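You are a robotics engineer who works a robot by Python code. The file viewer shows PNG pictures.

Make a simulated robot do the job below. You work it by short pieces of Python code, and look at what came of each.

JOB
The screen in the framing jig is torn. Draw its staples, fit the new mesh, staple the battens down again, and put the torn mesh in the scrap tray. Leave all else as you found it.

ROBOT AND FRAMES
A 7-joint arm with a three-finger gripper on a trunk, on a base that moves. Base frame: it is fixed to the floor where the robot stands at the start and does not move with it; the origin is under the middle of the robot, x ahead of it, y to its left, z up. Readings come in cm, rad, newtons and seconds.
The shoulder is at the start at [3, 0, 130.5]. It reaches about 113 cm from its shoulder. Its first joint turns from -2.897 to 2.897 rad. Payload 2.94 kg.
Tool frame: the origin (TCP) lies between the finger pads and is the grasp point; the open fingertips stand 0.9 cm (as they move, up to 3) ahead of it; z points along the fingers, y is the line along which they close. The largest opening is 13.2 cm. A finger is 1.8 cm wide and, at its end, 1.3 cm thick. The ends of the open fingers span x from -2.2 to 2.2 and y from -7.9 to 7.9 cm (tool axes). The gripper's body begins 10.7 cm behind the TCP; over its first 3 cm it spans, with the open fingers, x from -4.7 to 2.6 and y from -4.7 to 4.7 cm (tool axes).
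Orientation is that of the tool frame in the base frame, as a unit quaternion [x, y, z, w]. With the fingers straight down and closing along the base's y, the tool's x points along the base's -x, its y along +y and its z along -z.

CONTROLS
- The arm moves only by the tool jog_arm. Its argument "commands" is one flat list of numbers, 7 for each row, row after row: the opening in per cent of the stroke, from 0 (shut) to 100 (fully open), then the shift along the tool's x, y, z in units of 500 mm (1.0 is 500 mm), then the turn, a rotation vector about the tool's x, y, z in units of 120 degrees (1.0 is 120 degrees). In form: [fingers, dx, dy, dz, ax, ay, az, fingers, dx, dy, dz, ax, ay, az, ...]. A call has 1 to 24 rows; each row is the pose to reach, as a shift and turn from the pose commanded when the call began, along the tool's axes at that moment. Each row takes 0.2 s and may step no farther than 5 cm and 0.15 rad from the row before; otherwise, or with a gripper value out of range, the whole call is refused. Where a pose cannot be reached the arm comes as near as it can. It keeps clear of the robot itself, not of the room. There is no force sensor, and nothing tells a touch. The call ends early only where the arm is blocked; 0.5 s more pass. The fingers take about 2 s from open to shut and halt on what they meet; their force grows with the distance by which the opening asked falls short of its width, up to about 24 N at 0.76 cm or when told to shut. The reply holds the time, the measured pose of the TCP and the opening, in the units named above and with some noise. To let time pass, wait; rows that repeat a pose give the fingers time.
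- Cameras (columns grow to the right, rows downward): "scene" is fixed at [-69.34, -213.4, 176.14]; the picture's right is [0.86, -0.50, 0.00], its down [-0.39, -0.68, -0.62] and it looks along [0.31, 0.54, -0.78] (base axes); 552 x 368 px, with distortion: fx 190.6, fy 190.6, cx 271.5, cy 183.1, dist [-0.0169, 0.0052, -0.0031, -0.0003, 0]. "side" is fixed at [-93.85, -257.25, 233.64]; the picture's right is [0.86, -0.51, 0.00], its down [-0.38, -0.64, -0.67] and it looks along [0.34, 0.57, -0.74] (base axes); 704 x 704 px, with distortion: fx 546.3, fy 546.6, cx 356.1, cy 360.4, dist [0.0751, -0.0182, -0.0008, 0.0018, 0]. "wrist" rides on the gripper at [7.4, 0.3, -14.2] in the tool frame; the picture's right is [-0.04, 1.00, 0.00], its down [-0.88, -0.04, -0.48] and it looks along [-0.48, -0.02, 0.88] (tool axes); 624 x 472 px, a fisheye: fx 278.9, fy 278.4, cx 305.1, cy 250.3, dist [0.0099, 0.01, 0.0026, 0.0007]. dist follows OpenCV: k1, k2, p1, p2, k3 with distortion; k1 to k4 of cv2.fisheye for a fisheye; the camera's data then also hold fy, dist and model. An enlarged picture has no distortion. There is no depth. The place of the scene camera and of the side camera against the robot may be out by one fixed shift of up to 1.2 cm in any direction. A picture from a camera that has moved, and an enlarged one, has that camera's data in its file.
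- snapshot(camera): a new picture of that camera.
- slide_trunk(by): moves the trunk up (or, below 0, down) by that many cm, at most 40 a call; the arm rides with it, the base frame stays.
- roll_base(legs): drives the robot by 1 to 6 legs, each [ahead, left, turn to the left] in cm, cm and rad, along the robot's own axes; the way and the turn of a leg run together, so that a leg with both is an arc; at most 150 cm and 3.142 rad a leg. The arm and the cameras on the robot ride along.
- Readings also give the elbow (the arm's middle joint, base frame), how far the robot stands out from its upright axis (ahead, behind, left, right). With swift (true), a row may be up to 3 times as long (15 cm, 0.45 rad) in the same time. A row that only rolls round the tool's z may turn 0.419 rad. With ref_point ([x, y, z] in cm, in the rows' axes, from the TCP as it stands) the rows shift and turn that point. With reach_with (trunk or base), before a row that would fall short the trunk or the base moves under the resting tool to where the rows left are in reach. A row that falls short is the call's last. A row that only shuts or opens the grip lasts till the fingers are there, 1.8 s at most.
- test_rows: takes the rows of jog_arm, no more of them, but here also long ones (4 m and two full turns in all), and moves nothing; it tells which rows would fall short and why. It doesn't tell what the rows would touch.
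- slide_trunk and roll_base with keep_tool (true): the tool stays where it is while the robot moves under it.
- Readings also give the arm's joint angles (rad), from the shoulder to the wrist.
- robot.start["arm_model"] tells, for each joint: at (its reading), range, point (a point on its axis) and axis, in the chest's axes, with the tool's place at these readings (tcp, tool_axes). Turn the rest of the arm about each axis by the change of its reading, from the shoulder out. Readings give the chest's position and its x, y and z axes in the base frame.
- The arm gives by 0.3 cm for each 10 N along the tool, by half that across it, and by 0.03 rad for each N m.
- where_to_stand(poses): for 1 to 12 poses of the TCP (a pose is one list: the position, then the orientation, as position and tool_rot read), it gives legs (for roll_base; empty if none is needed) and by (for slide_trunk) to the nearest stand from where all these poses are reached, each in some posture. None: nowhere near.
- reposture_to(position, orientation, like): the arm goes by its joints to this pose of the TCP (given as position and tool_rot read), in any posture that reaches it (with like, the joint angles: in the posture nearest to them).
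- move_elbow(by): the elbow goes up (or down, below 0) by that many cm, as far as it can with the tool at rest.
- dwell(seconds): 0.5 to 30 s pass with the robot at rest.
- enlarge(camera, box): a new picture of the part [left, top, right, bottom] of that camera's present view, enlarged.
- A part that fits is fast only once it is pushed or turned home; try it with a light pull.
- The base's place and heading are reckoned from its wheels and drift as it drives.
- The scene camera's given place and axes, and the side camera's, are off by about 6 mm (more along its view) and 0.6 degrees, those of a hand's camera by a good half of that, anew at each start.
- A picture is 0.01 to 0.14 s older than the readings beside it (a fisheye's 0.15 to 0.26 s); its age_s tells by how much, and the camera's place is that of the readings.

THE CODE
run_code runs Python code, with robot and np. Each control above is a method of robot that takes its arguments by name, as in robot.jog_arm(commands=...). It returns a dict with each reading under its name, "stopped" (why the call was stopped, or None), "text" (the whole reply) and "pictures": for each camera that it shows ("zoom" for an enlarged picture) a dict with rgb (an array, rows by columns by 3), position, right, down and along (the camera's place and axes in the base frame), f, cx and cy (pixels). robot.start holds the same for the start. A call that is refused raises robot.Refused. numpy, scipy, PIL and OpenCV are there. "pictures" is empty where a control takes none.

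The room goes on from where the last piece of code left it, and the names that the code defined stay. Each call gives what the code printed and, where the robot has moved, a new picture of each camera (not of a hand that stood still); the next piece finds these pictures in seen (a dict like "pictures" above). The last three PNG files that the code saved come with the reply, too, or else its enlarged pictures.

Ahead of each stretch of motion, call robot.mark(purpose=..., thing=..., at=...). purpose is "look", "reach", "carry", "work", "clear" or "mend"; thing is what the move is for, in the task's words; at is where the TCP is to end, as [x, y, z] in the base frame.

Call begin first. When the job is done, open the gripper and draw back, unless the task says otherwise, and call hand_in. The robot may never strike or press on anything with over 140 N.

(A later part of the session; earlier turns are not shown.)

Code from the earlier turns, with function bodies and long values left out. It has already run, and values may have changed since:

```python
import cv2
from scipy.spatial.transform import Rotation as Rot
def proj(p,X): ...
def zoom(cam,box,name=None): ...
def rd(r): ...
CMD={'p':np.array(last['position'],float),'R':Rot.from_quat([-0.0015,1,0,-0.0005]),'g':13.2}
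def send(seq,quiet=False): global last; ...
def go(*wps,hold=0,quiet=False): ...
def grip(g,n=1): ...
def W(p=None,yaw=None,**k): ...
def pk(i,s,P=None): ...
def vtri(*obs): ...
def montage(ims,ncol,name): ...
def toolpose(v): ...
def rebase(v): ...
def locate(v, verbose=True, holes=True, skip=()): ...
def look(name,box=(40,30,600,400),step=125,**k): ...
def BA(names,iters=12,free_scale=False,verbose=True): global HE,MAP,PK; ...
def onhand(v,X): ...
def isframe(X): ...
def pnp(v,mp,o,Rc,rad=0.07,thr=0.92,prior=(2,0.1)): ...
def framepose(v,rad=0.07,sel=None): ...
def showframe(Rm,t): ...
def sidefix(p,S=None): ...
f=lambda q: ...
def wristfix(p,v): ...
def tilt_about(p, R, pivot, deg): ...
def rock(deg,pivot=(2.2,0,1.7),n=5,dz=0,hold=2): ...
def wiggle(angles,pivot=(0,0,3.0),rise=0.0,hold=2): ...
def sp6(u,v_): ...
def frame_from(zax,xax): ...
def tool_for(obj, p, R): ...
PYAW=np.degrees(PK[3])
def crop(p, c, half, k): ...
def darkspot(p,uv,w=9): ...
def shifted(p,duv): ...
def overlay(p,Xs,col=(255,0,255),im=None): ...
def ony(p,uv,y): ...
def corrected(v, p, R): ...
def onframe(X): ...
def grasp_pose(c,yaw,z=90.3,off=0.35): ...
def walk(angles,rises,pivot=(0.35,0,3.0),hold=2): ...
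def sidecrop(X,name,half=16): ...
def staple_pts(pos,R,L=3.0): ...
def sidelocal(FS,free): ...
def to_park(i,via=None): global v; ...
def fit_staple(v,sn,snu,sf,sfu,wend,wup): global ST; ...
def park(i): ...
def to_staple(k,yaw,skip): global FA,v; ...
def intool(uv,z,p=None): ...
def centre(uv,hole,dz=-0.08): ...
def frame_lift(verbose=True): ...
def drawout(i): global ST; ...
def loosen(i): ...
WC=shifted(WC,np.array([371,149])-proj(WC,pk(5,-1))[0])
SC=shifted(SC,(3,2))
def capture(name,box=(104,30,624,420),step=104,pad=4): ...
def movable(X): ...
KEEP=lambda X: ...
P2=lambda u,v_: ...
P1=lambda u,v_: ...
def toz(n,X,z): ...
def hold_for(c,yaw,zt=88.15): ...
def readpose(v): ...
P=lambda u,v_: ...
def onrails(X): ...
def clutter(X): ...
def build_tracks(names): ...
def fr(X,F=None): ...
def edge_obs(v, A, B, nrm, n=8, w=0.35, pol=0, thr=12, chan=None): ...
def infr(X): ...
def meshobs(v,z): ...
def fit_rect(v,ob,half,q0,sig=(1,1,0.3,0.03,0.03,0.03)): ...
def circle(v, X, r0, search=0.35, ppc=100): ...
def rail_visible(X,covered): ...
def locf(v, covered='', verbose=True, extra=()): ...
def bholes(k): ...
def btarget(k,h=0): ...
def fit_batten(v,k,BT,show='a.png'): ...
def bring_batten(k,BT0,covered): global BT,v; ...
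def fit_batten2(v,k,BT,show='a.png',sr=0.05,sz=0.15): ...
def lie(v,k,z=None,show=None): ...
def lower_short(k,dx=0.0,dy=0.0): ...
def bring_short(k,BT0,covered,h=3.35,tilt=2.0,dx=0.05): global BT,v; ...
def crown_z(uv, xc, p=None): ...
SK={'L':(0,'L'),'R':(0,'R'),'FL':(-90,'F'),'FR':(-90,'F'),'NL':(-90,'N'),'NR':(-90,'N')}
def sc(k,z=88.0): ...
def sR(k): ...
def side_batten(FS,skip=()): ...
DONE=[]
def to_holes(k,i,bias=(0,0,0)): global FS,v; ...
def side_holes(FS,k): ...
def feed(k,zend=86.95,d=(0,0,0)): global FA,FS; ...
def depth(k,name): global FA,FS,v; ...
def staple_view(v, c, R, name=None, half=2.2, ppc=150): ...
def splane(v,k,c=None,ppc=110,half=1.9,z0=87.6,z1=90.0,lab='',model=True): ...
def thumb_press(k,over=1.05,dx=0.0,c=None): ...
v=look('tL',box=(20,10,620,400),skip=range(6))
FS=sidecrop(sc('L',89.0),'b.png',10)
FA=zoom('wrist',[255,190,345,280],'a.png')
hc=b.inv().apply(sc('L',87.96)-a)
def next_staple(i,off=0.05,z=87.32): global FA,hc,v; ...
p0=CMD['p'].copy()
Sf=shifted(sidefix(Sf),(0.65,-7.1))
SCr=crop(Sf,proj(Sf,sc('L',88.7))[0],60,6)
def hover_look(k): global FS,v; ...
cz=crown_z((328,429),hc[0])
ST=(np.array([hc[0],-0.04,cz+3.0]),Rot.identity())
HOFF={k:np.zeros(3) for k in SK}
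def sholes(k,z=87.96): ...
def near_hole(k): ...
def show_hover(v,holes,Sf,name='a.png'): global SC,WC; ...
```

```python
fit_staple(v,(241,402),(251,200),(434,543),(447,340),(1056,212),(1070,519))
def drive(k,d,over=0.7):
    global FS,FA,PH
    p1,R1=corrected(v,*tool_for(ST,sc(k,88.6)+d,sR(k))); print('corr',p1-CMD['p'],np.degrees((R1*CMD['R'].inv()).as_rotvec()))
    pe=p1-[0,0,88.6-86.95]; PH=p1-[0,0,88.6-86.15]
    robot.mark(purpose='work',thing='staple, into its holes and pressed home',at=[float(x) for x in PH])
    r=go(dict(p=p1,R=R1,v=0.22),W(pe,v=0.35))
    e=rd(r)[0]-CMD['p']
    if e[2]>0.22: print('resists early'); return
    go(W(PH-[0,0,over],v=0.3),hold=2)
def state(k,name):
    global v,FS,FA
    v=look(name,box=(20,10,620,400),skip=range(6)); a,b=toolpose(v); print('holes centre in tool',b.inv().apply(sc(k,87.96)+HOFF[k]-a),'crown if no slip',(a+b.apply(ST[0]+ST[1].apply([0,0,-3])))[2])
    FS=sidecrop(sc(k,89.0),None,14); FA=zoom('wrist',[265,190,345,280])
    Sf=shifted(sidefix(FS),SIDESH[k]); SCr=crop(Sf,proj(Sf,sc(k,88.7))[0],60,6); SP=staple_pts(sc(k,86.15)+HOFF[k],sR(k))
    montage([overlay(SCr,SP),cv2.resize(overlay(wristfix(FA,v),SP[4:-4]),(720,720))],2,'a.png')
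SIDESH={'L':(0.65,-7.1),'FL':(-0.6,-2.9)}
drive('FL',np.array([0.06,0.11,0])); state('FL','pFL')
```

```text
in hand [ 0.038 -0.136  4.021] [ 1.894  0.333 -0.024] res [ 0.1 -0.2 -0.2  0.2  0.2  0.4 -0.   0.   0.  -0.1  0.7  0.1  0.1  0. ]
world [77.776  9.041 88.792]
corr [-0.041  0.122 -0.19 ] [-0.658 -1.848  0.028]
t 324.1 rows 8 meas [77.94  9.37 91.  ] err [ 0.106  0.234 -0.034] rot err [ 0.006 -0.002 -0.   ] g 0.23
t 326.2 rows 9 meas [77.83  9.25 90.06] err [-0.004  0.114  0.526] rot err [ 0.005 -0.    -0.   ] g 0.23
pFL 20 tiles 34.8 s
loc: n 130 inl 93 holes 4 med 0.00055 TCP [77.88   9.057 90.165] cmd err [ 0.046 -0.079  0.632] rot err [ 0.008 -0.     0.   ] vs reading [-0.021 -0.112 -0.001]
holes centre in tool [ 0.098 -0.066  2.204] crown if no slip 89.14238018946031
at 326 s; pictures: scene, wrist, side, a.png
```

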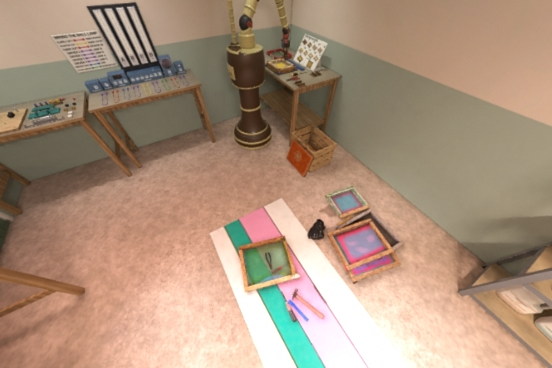

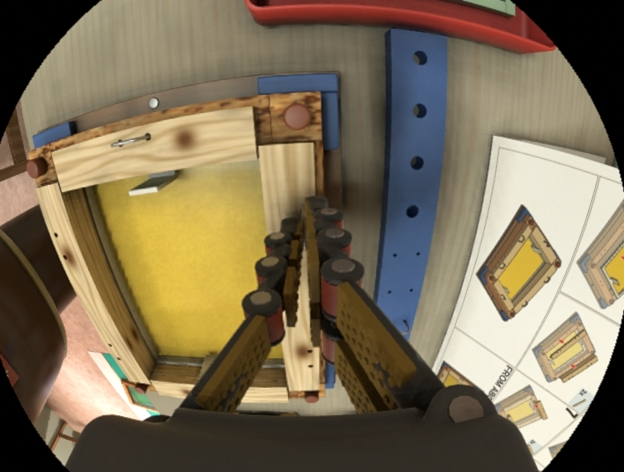

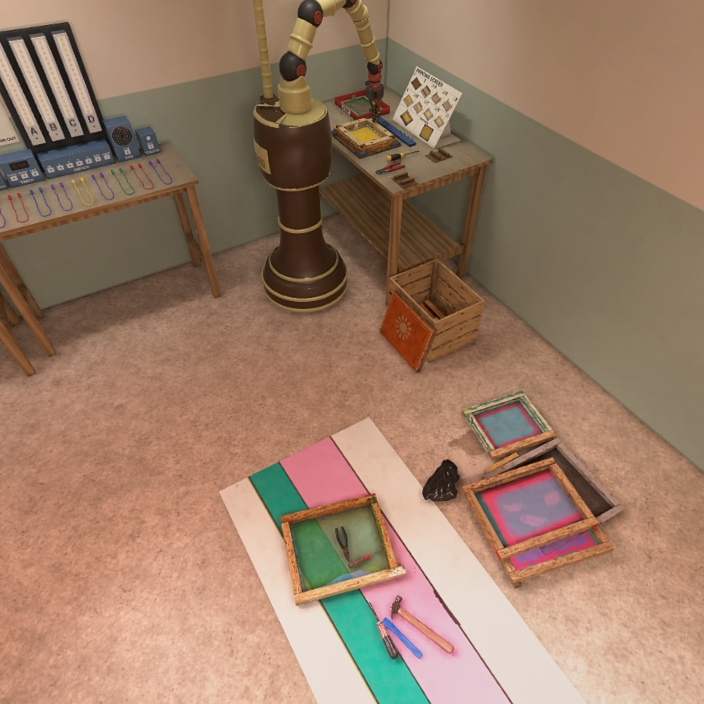

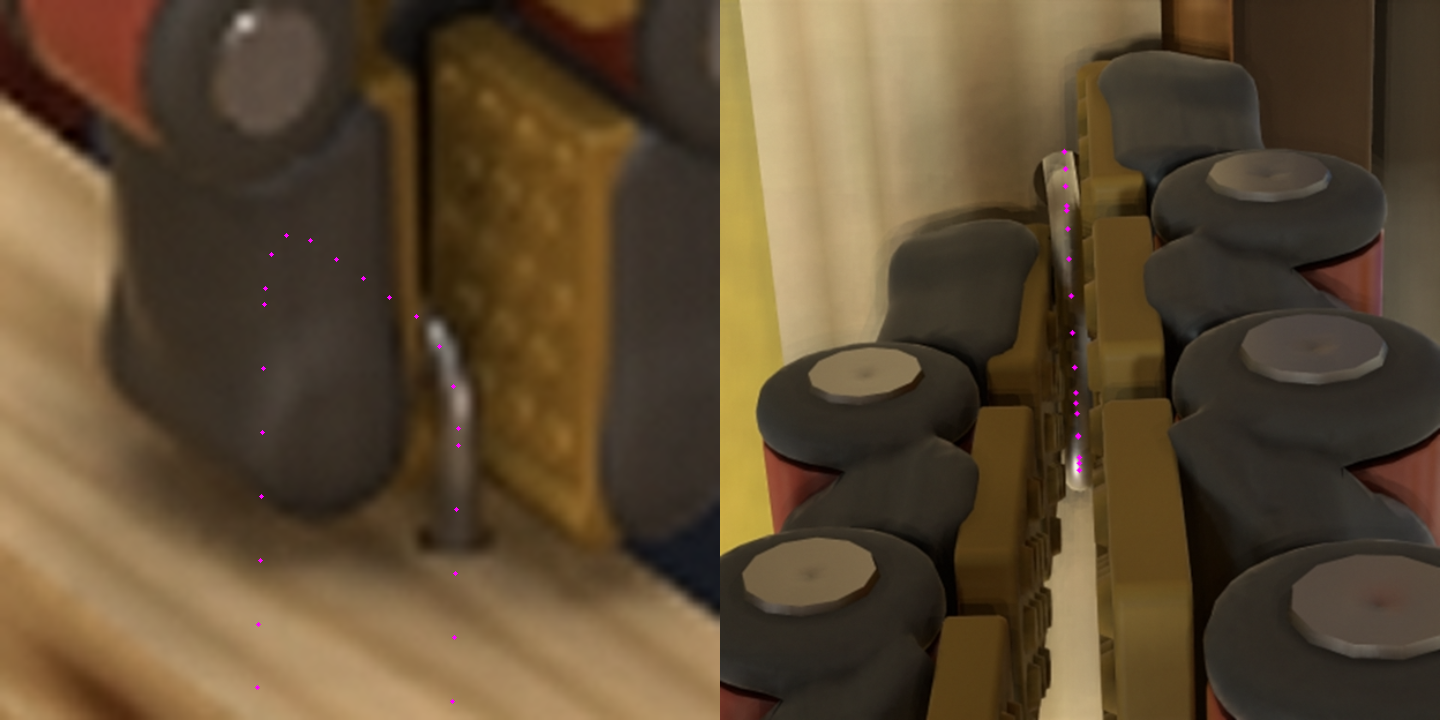

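```python
def light_pull():
    global PN
    a,b=toolpose(v); PN=np.r_[CMD['p'][:2],a[2]+0.05]; p0=CMD['p'].copy()
    robot.mark(purpose='work',thing='staple, light pull to check it',at=[float(x) for x in PN+[0,0,0.42]])
    send([(0.5*(p0+PN),CMD['R'],0),(PN,CMD['R'],0),(PN+[0,0,0.25],CMD['R'],0)]+[(PN+[0,0,0.42],CMD['R'],0)]*2)
    return frame_lift()
light_pull(); sidecrop(sc('FL',89.0),'b.png',10)
```

```text
t 327.4 rows 5 meas [77.67  9.31 90.39] err [-0.164  0.174 -0.245] rot err [ 0.005 -0.    -0.   ] g 0.23
peg lift {'NR': 0.0, 'FR': 0.21, 'NL': 0.07, 'FL': 0.41}
at 327 s; pictures: scene, wrist, side, b.png
```

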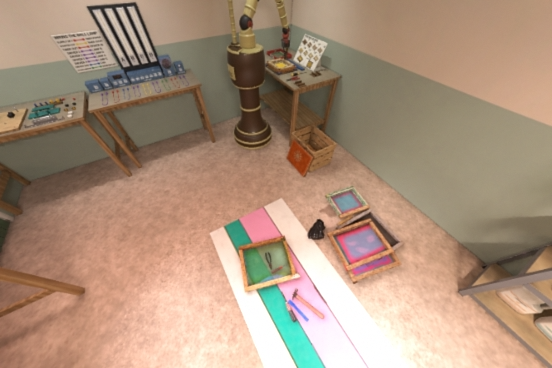

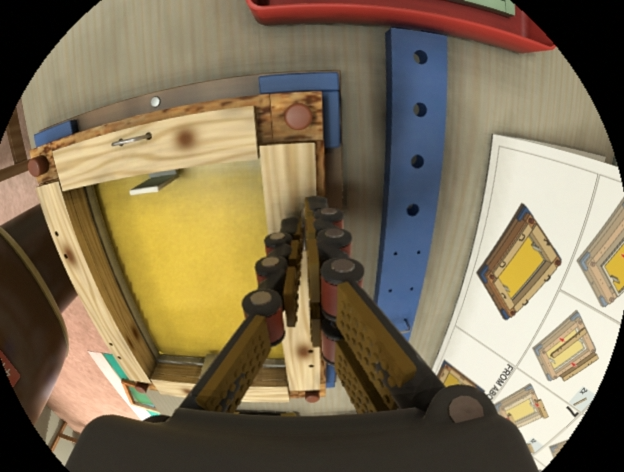

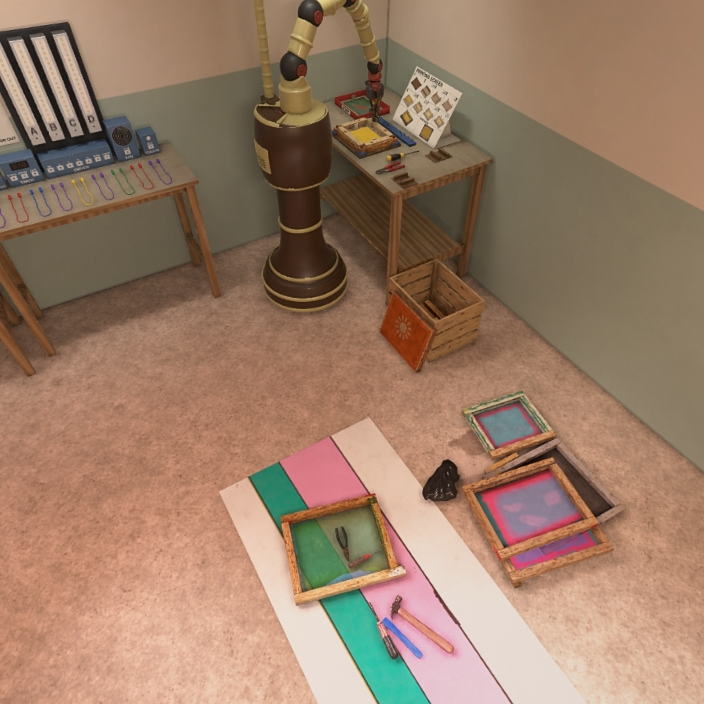

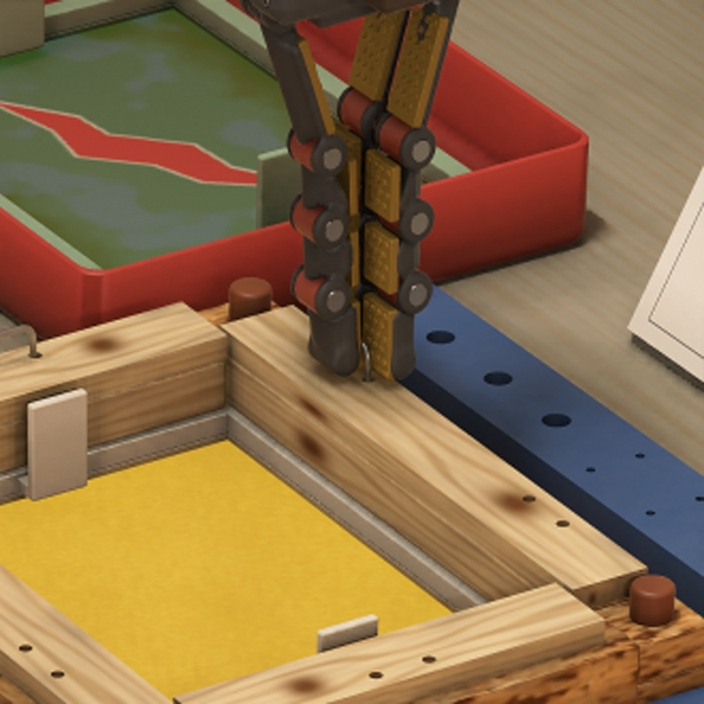

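```python
def set_down():
    send([(PN+[0,0,0.12],CMD['R'],0),(PN-[0,0,0.3],CMD['R'],0),(PN,CMD['R'],0)])
def seat_pic(k,name='b.png'):
    FSx=sidecrop(sc(k,89.0),None,14); Sf=shifted(sidefix(FSx),SIDESH[k]); SCr=crop(Sf,proj(Sf,sc(k,88.7))[0],60,6)
    im=overlay(SCr,staple_pts(sc(k,86.15)+HOFF[k],sR(k)))
    if name: montage([im],1,name)
    return im
DONE.append('FL'); set_down(); next_staple(3,z=87.36); seat_pic('FL')
```

```text
t 328.2 rows 3 meas [77.69  9.35 90.04] err [-0.144  0.214 -0.175] rot err [ 0.003 -0.002 -0.   ] g 0.23
t 329.1 rows 1 meas [77.86  9.5  90.04] err [ 0.026  0.364 -0.175] rot err [ 0.003  0.001 -0.   ] g 1.47
t 333.4 rows 21 meas [86.76 -3.16 87.24] err [-0.06  0.22 -0.12] rot err [-0.     0.004  0.005] g 1.47
q3 20 tiles 35.4 s
loc: n 124 inl 84 holes 4 med 0.00049 TCP [86.856 -3.339 87.266] cmd err [ 0.036  0.041 -0.094] rot err [0.001 0.006 0.004] vs reading [0.039 0.061 0.04 ]
holes centre in tool [ 0.069 -0.043  2.932]
peg lift {'NR': 0.01, 'FR': 0.02, 'NL': 0.02, 'FL': 0.06}
at 333 s; pictures: scene, wrist, side, a.png, b.png
```

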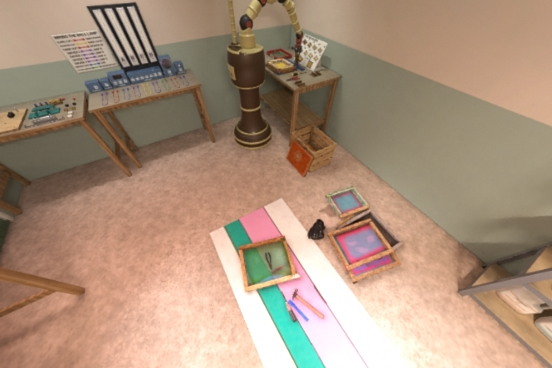

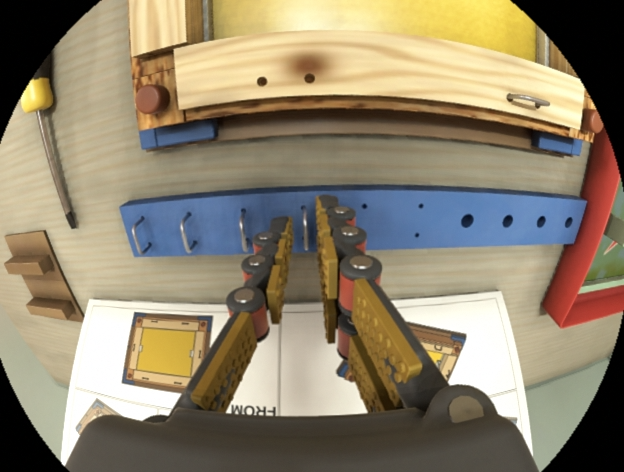

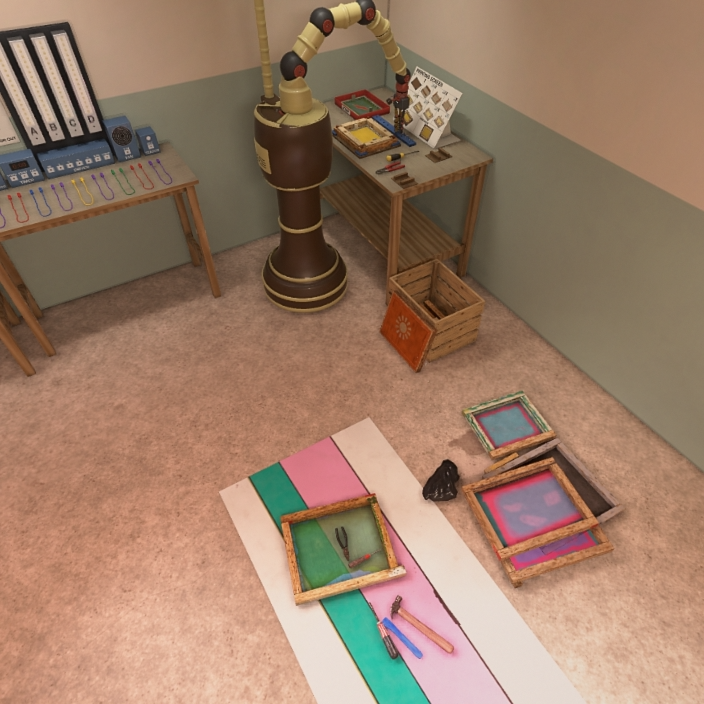

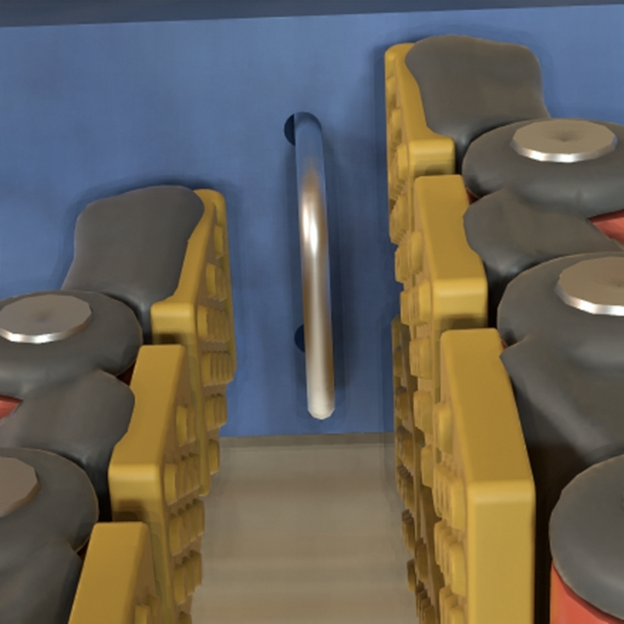

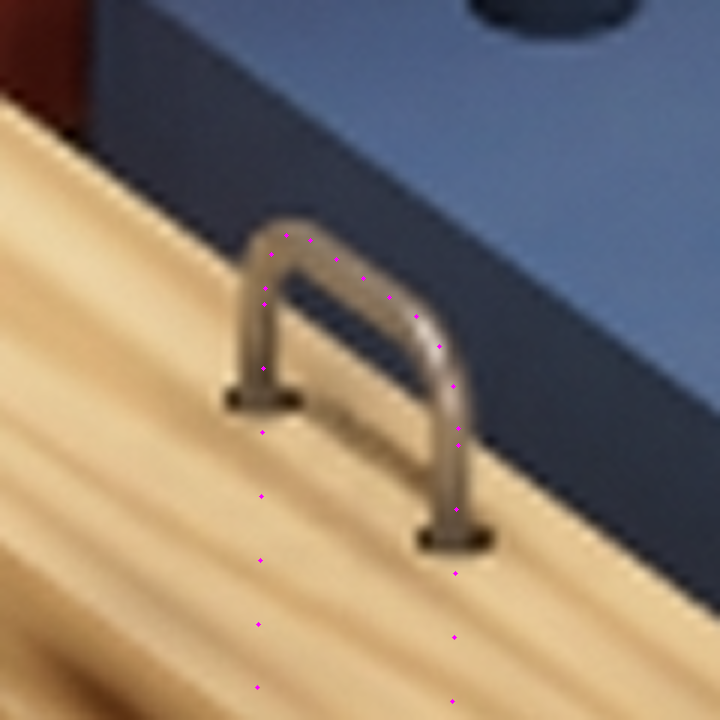

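```python
def hover_look(k):
    global v,FS
    v=look('h'+k,box=(20,10,620,400),skip=range(6))
    for kk in 'NFRL': lie(v,kk,z=87.96)
    near_hole(k)
    FS=sidecrop(sc(k,89.0),None,14); Sf=side_holes(FS,k); S0=sidefix(FS); SIDESH[k]=(Sf['cx']-S0['cx'],Sf['cy']-S0['cy'])
    show_hover(v,sholes(k),Sf)
    montage([splane(v,kk,c=sc(kk)+HOFF[kk],lab='new') for kk in DONE],3,'b.png')
SSH=np.array([0,-4.5])
cz=crown_z((321,419),hc[0]); print(cz)
ST=(np.array([hc[0],-0.1,cz+3.0]),Rot.from_rotvec(np.radians([1.2,0,0])))
grip(0,1)
HOFF['NL']=np.array([0.06,0.08,0])
to_holes('NL',3,bias=np.array([0.1,0.12,0.05]))
```

```text
1.0857782209439577
t 334.6 rows 1 meas [86.76 -3.11 87.22] err [-0.06  0.27 -0.14] rot err [-0.     0.004  0.005] g 0.24
t 339.3 rows 23 meas [56.89  9.16 92.77] err [-0.023  0.177 -0.217] rot err [ 0.001 -0.     0.003] g 0.24
hNL 20 tiles 38.3 s
loc: n 130 inl 89 holes 4 med 0.00055 TCP [56.858  8.85  92.957] cmd err [-0.055 -0.134 -0.03 ] rot err [ 0.002 -0.001  0.001] vs reading [-0.143  0.031 -0.055]
N [-7.6 -0.8  0. ] [-0.035  0.075  0.   ] (np.float32(0.38729843),)
N [-5.4 -0.8  0. ] [-0.05  0.07  0.  ] (np.float32(0.31302145),)
N [ 5.4 -0.8  0. ] [ 0.005 -0.005  0.   ] (np.float32(0.15256117),)
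N [ 7.6 -0.8  0. ] [0.04  0.045 0.   ] (np.float32(0.28772247),)
F [-7.6  0.8  0. ] [0.051 0.13  0.   ] (np.float32(0.36469007),)
F [-5.4  0.8  0. ] [0.066 0.12  0.   ] (np.float32(0.3776058),)
F [5.4 0.8 0. ] [0.071 0.11  0.   ] (np.float32(0.23236221),)
F [7.6 0.8 0. ] [0.061 0.11  0.   ] (np.float32(0.26389563),)
R [-1.1 -0.8  0. ] None None
R [ 1.1 -0.8  0. ] None None
L [-1.1  0.8  0. ] [0.105 0.039 0.   ] (np.float32(0.26443282),)
L [1.1 0.8 0. ] [0.11  0.039 0.   ] (np.float32(0.32164422),)
near hole (array([-0.01 , -0.055,  0.   ]), np.float32(0.28802195))
HOFF [0.05  0.025 0.   ]
side shift [[-4.4, -8.5], [-0.9, -9.0]]
pred side [[261.0, 414.0], [256.0, 219.0], [448.0, 562.0], [443.0, 366.0]] wrist [[1080.0, 224.0], [1084.0, 516.0]]
at 339 s; pictures: scene, wrist, side, a.png, b.png
```

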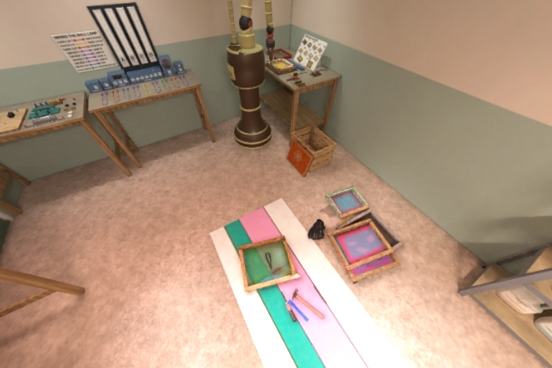

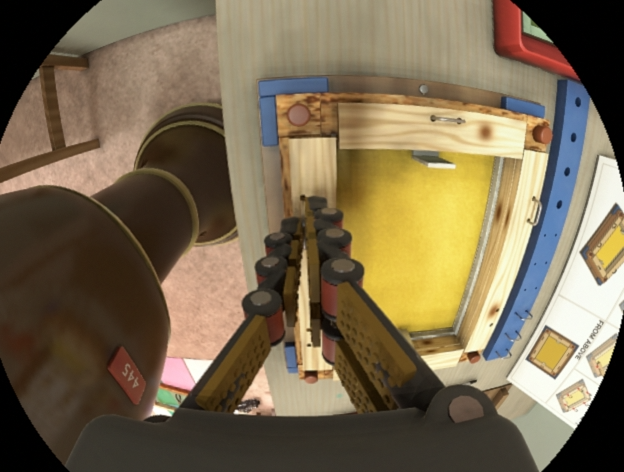

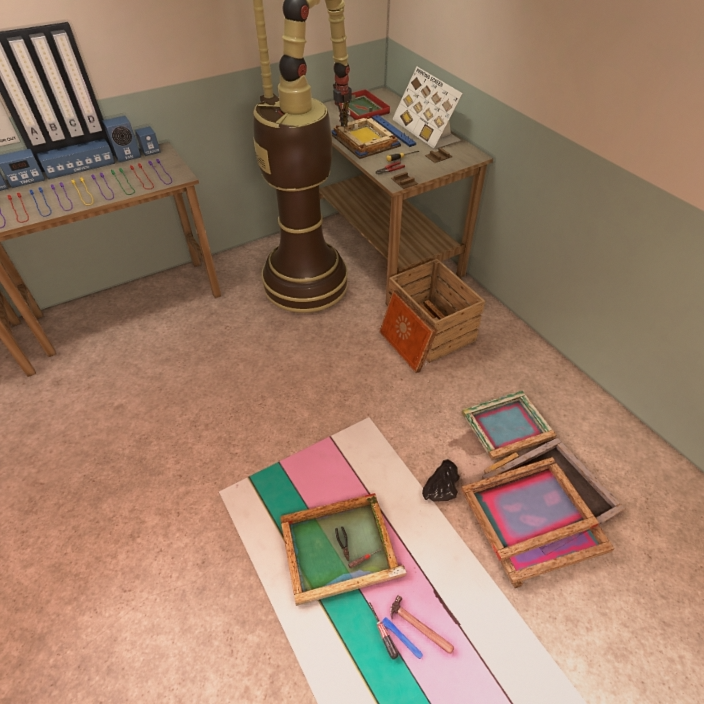

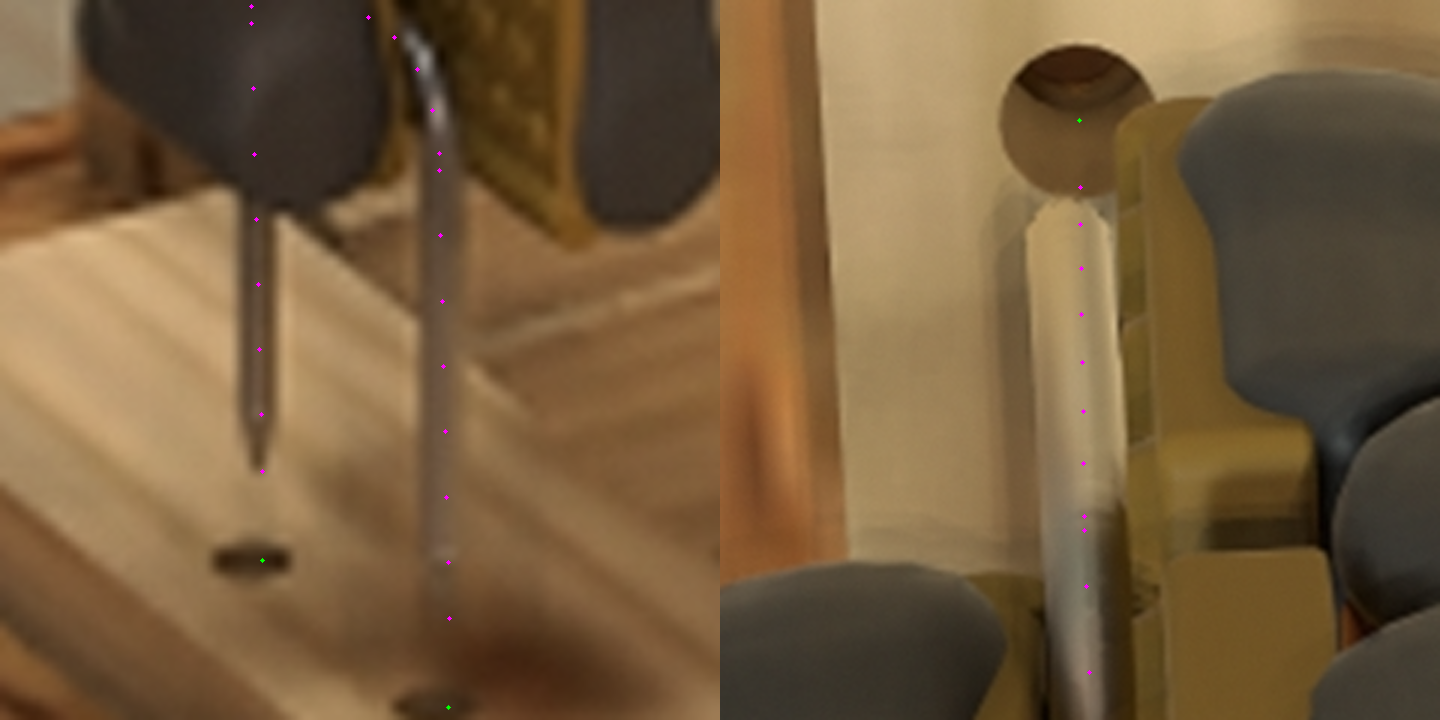

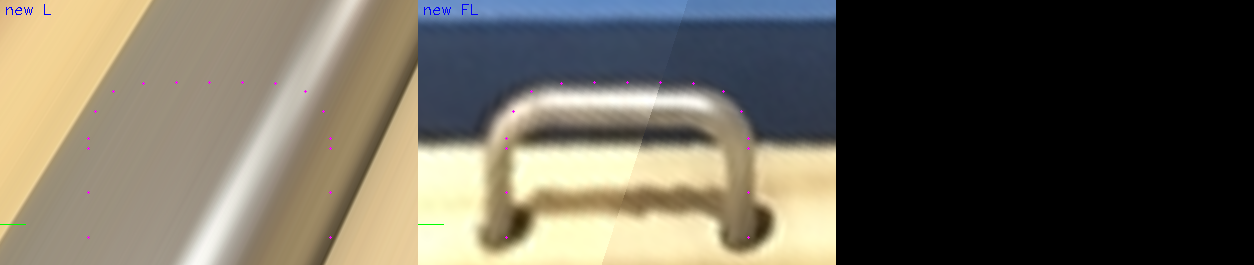

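```python
SIDESH['NL']=(-4.6,-8.8)
fit_staple(v,(270,419),(270,220),(452,561),(453,367),(1069,234),(1083,516))
drive('NL',np.array([0.05,0.05,0])); state('NL','pNL')
```

```text
in hand [-0.032 -0.127  4.088] [ 1.874  1.192 -0.028] res [-1.6 -0.   1.8  0.1  1.6  0.2  1.1  2.5  0.4 -0.1  0.7  0.2  0.  -0.2]
world [56.821  8.825 88.868]
corr [-0.016  0.249 -0.269] [-1.297 -0.618 -0.115]
t 341.1 rows 8 meas [56.88  9.42 91.17] err [-0.017  0.187  0.102] rot err [0.003 0.003 0.002] g 0.24
t 343.0 rows 9 meas [56.8   9.37 90.14] err [-0.097  0.137  0.572] rot err [-0.001  0.002  0.002] g 0.24
pNL 20 tiles 38.7 s
loc: n 93 inl 63 holes 4 med 0.00046 TCP [56.86   9.08  90.152] cmd err [-0.037 -0.153  0.584] rot err [0.    0.002 0.003] vs reading [-0.116 -0.028  0.056]
holes centre in tool [-0.074 -0.077  2.193] crown if no slip 89.0642705291401
at 343 s; pictures: scene, wrist, side, a.png
```

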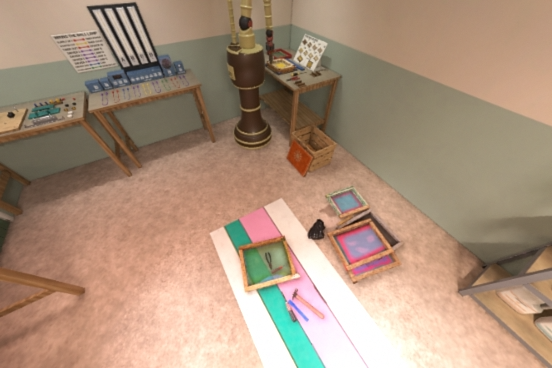

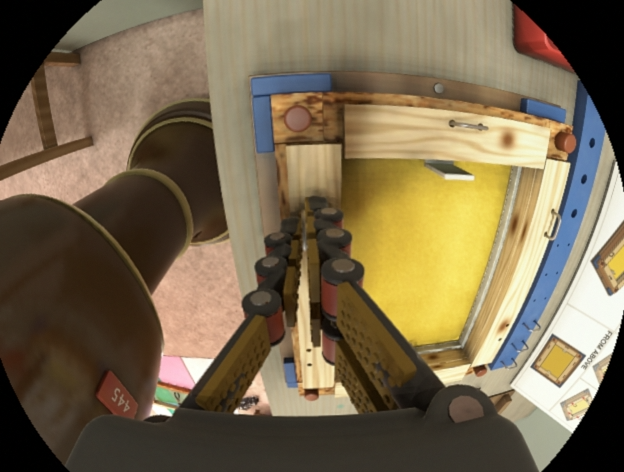

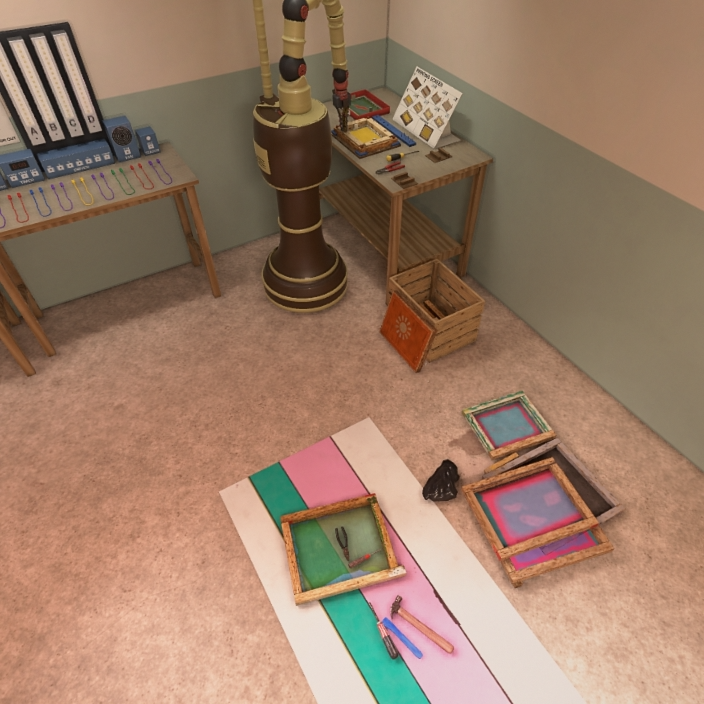

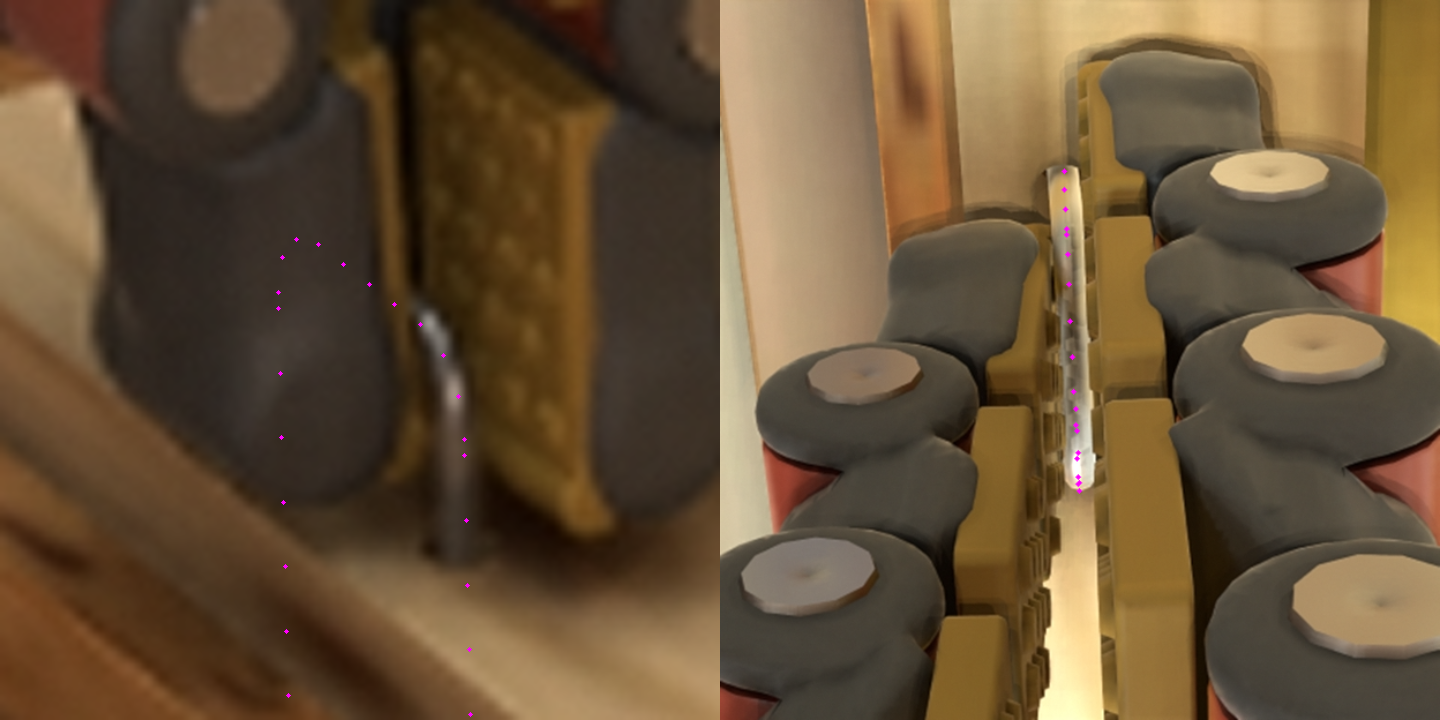

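```python
L_=light_pull(); sidecrop(sc('NL',89.0),'b.png',10)
```

```text
t 344.2 rows 5 meas [56.85  9.53 90.35] err [-0.047  0.297 -0.272] rot err [0.001 0.002 0.005] g 0.24
peg lift {'NR': 0.27, 'FR': 0.04, 'NL': 0.48, 'FL': 0.08}
at 344 s; pictures: scene, wrist, side, b.png
```

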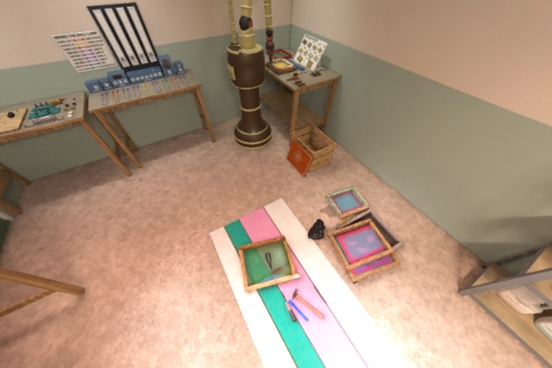

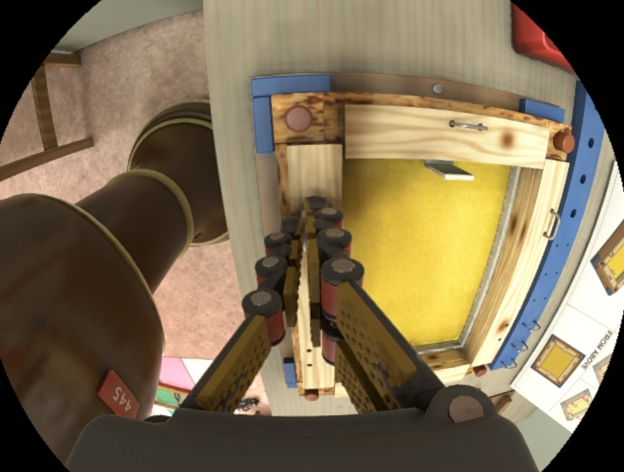

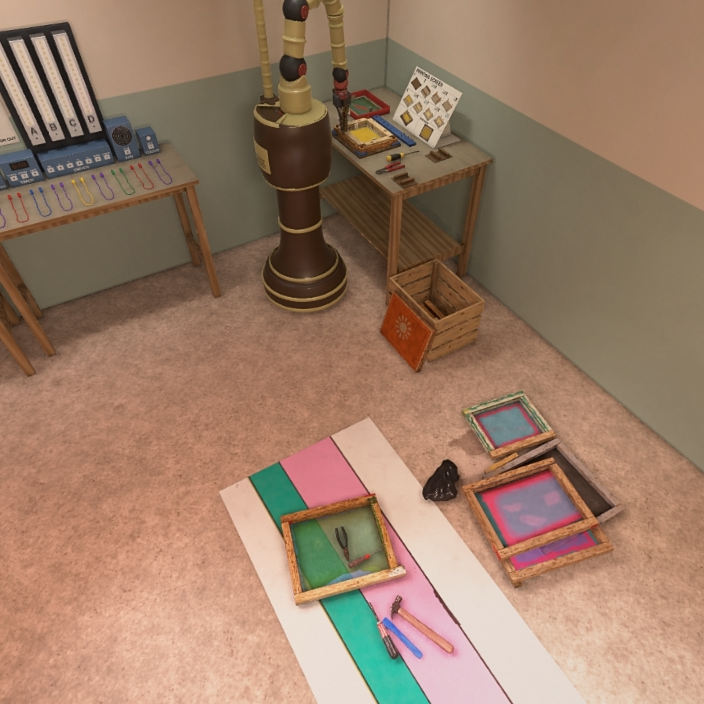

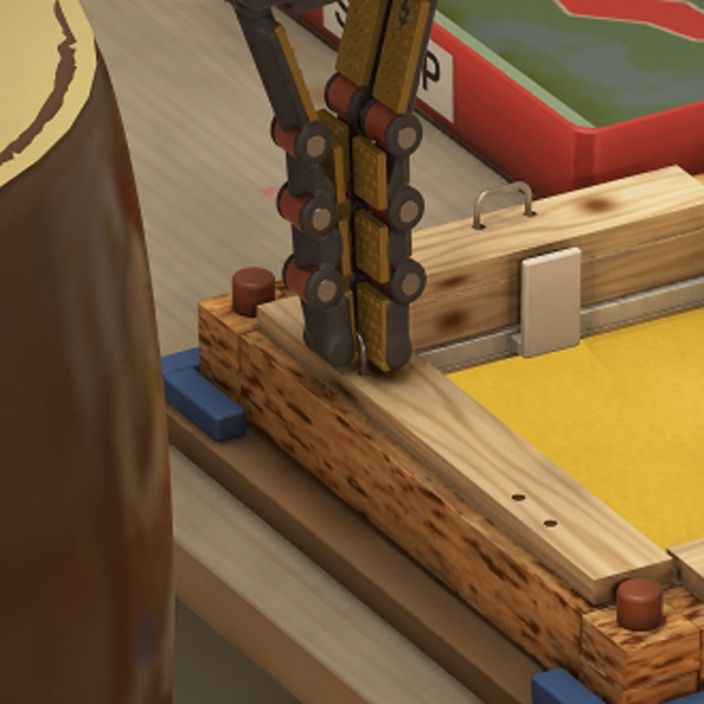

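```python
DONE.append('NL'); set_down(); next_staple(2,z=87.36); seat_pic('NL')
```

```text
t 345.0 rows 3 meas [56.87  9.42 90.1 ] err [-0.027  0.187 -0.102] rot err [-0.     0.003  0.005] g 0.24
t 345.7 rows 1 meas [56.87  9.39 90.12] err [-0.027  0.157 -0.082] rot err [-0.002  0.005  0.005] g 1.47
t 350.0 rows 21 meas [86.9  -7.22 87.19] err [ 0.059  0.159 -0.17 ] rot err [0.002 0.002 0.003] g 1.47
q2 20 tiles 37.1 s
loc: n 159 inl 115 holes 4 med 0.00052 TCP [86.915 -7.49  87.272] cmd err [ 0.074 -0.11  -0.088] rot err [0.002 0.005 0.002] vs reading [ 0.124  0.119 -0.082]
holes centre in tool [0.109 0.105 2.938]
peg lift {'NR': 0.06, 'FR': 0.03, 'NL': 0.08, 'FL': 0.06}
at 350 s; pictures: scene, wrist, side, a.png, b.png
```

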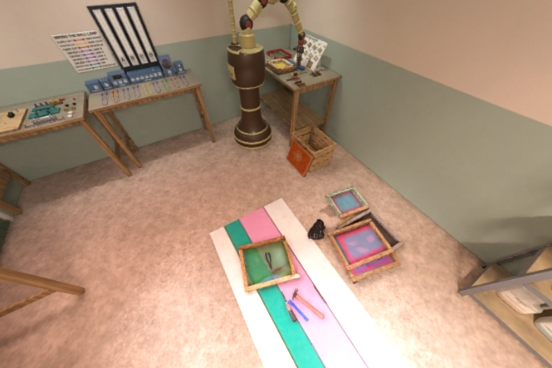

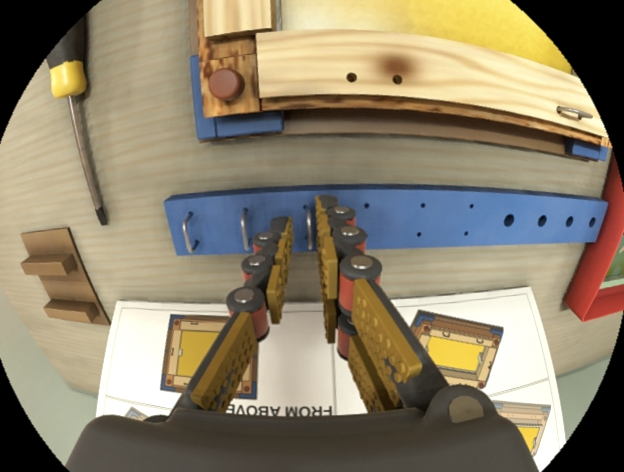

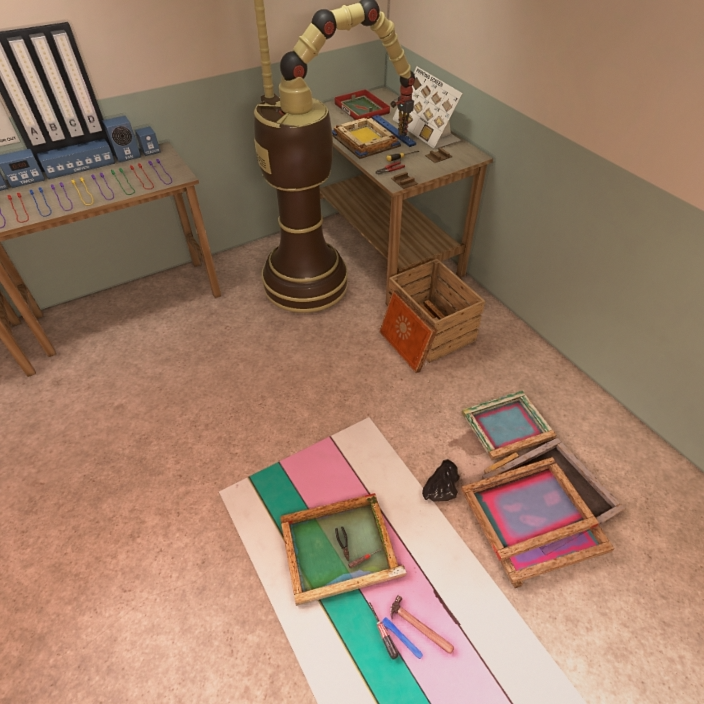

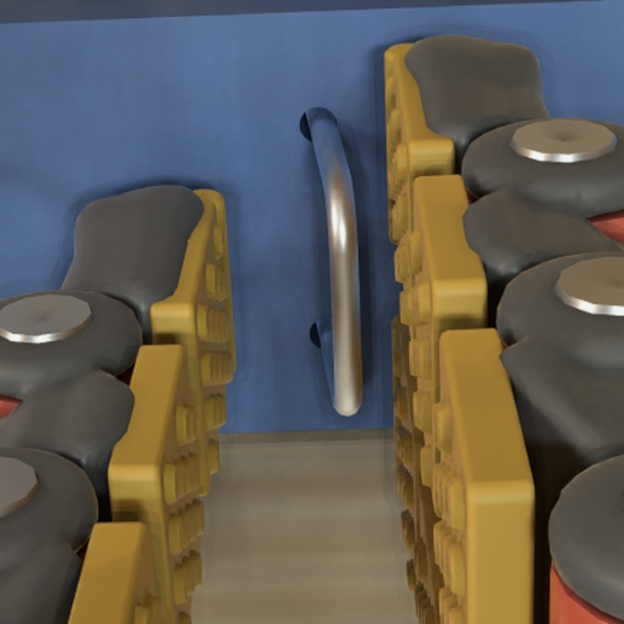

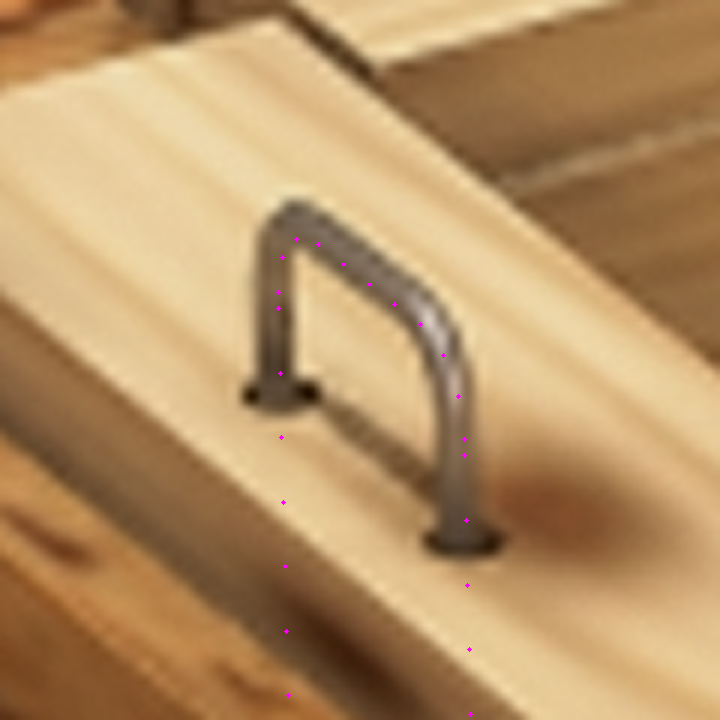

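```python
cz=crown_z((348,415),hc[0]); print(cz)
ST=(np.array([hc[0]-0.03,-0.12,cz+3.0]),Rot.from_rotvec(np.radians([1.7,0,0])))
pn=CMD['p']+[0,0.14,0]; send([(pn,CMD['R'],1.1),(pn,CMD['R'],0)])
HOFF['NR']=np.array([-0.03,0.15,0]); SSH=np.array([-3,-7.0])
to_holes('NR',2,bias=np.array([0.02,0.22,0.05]))
```

```text
1.0724350575330082
t 351.1 rows 2 meas [86.84 -7.   87.2 ] err [-0.001  0.239 -0.16 ] rot err [0.002 0.004 0.003] g 0.24
t 356.4 rows 23 meas [56.84 -3.71 92.83] err [-0.086  0.207 -0.144] rot err [ 0.001 -0.     0.   ] g 0.24
hNR 20 tiles 36.2 s
loc: n 159 inl 108 holes 2 med 0.00068 TCP [56.942 -4.057 92.945] cmd err [ 0.016 -0.139 -0.029] rot err [ 0.003 -0.001 -0.001] vs reading [ 0.115 -0.023  0.   ]
N [-7.6 -0.8  0. ] [-0.062 -0.345  0.   ] (np.float32(0.16391763),)
N [-5.4 -0.8  0. ] [0.026 0.145 0.   ] (np.float32(0.2949065),)
N [ 5.4 -0.8  0. ] [0.096 0.124 0.   ] (np.float32(0.26181236),)
N [ 7.6 -0.8  0. ] [0.121 0.124 0.   ] (np.float32(0.2620341),)
F [-7.6  0.8  0. ] [0.046 0.13  0.   ] (np.float32(0.24986106),)
F [-5.4  0.8  0. ] [0.041 0.125 0.   ] (np.float32(0.28393605),)
F [5.4 0.8 0. ] [0.071 0.095 0.   ] (np.float32(0.3119745),)
F [7.6 0.8 0. ] [0.075 0.09  0.   ] (np.float32(0.31803963),)
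R [-1.1 -0.8  0. ] [0.001 0.1   0.   ] (np.float32(0.38729843),)
R [ 1.1 -0.8  0. ] [0.011 0.1   0.   ] (np.float32(0.38729843),)
L [-1.1  0.8  0. ] [0.175 0.059 0.   ] (np.float32(0.32895008),)
L [1.1 0.8 0. ] [0.175 0.049 0.   ] (np.float32(0.31758395),)
near hole (array([ 0.025, -0.04 ,  0.   ]), np.float32(0.29515922))
HOFF [-0.005  0.11   0.   ]
side shift [[-5.7, -9.0], [-5.9, -9.0]]
pred side [[249.0, 408.0], [248.0, 211.0], [444.0, 563.0], [443.0, 366.0]] wrist [[1076.0, 223.0], [1087.0, 515.0]]
at 356 s; pictures: scene, wrist, side, a.png, b.png
```

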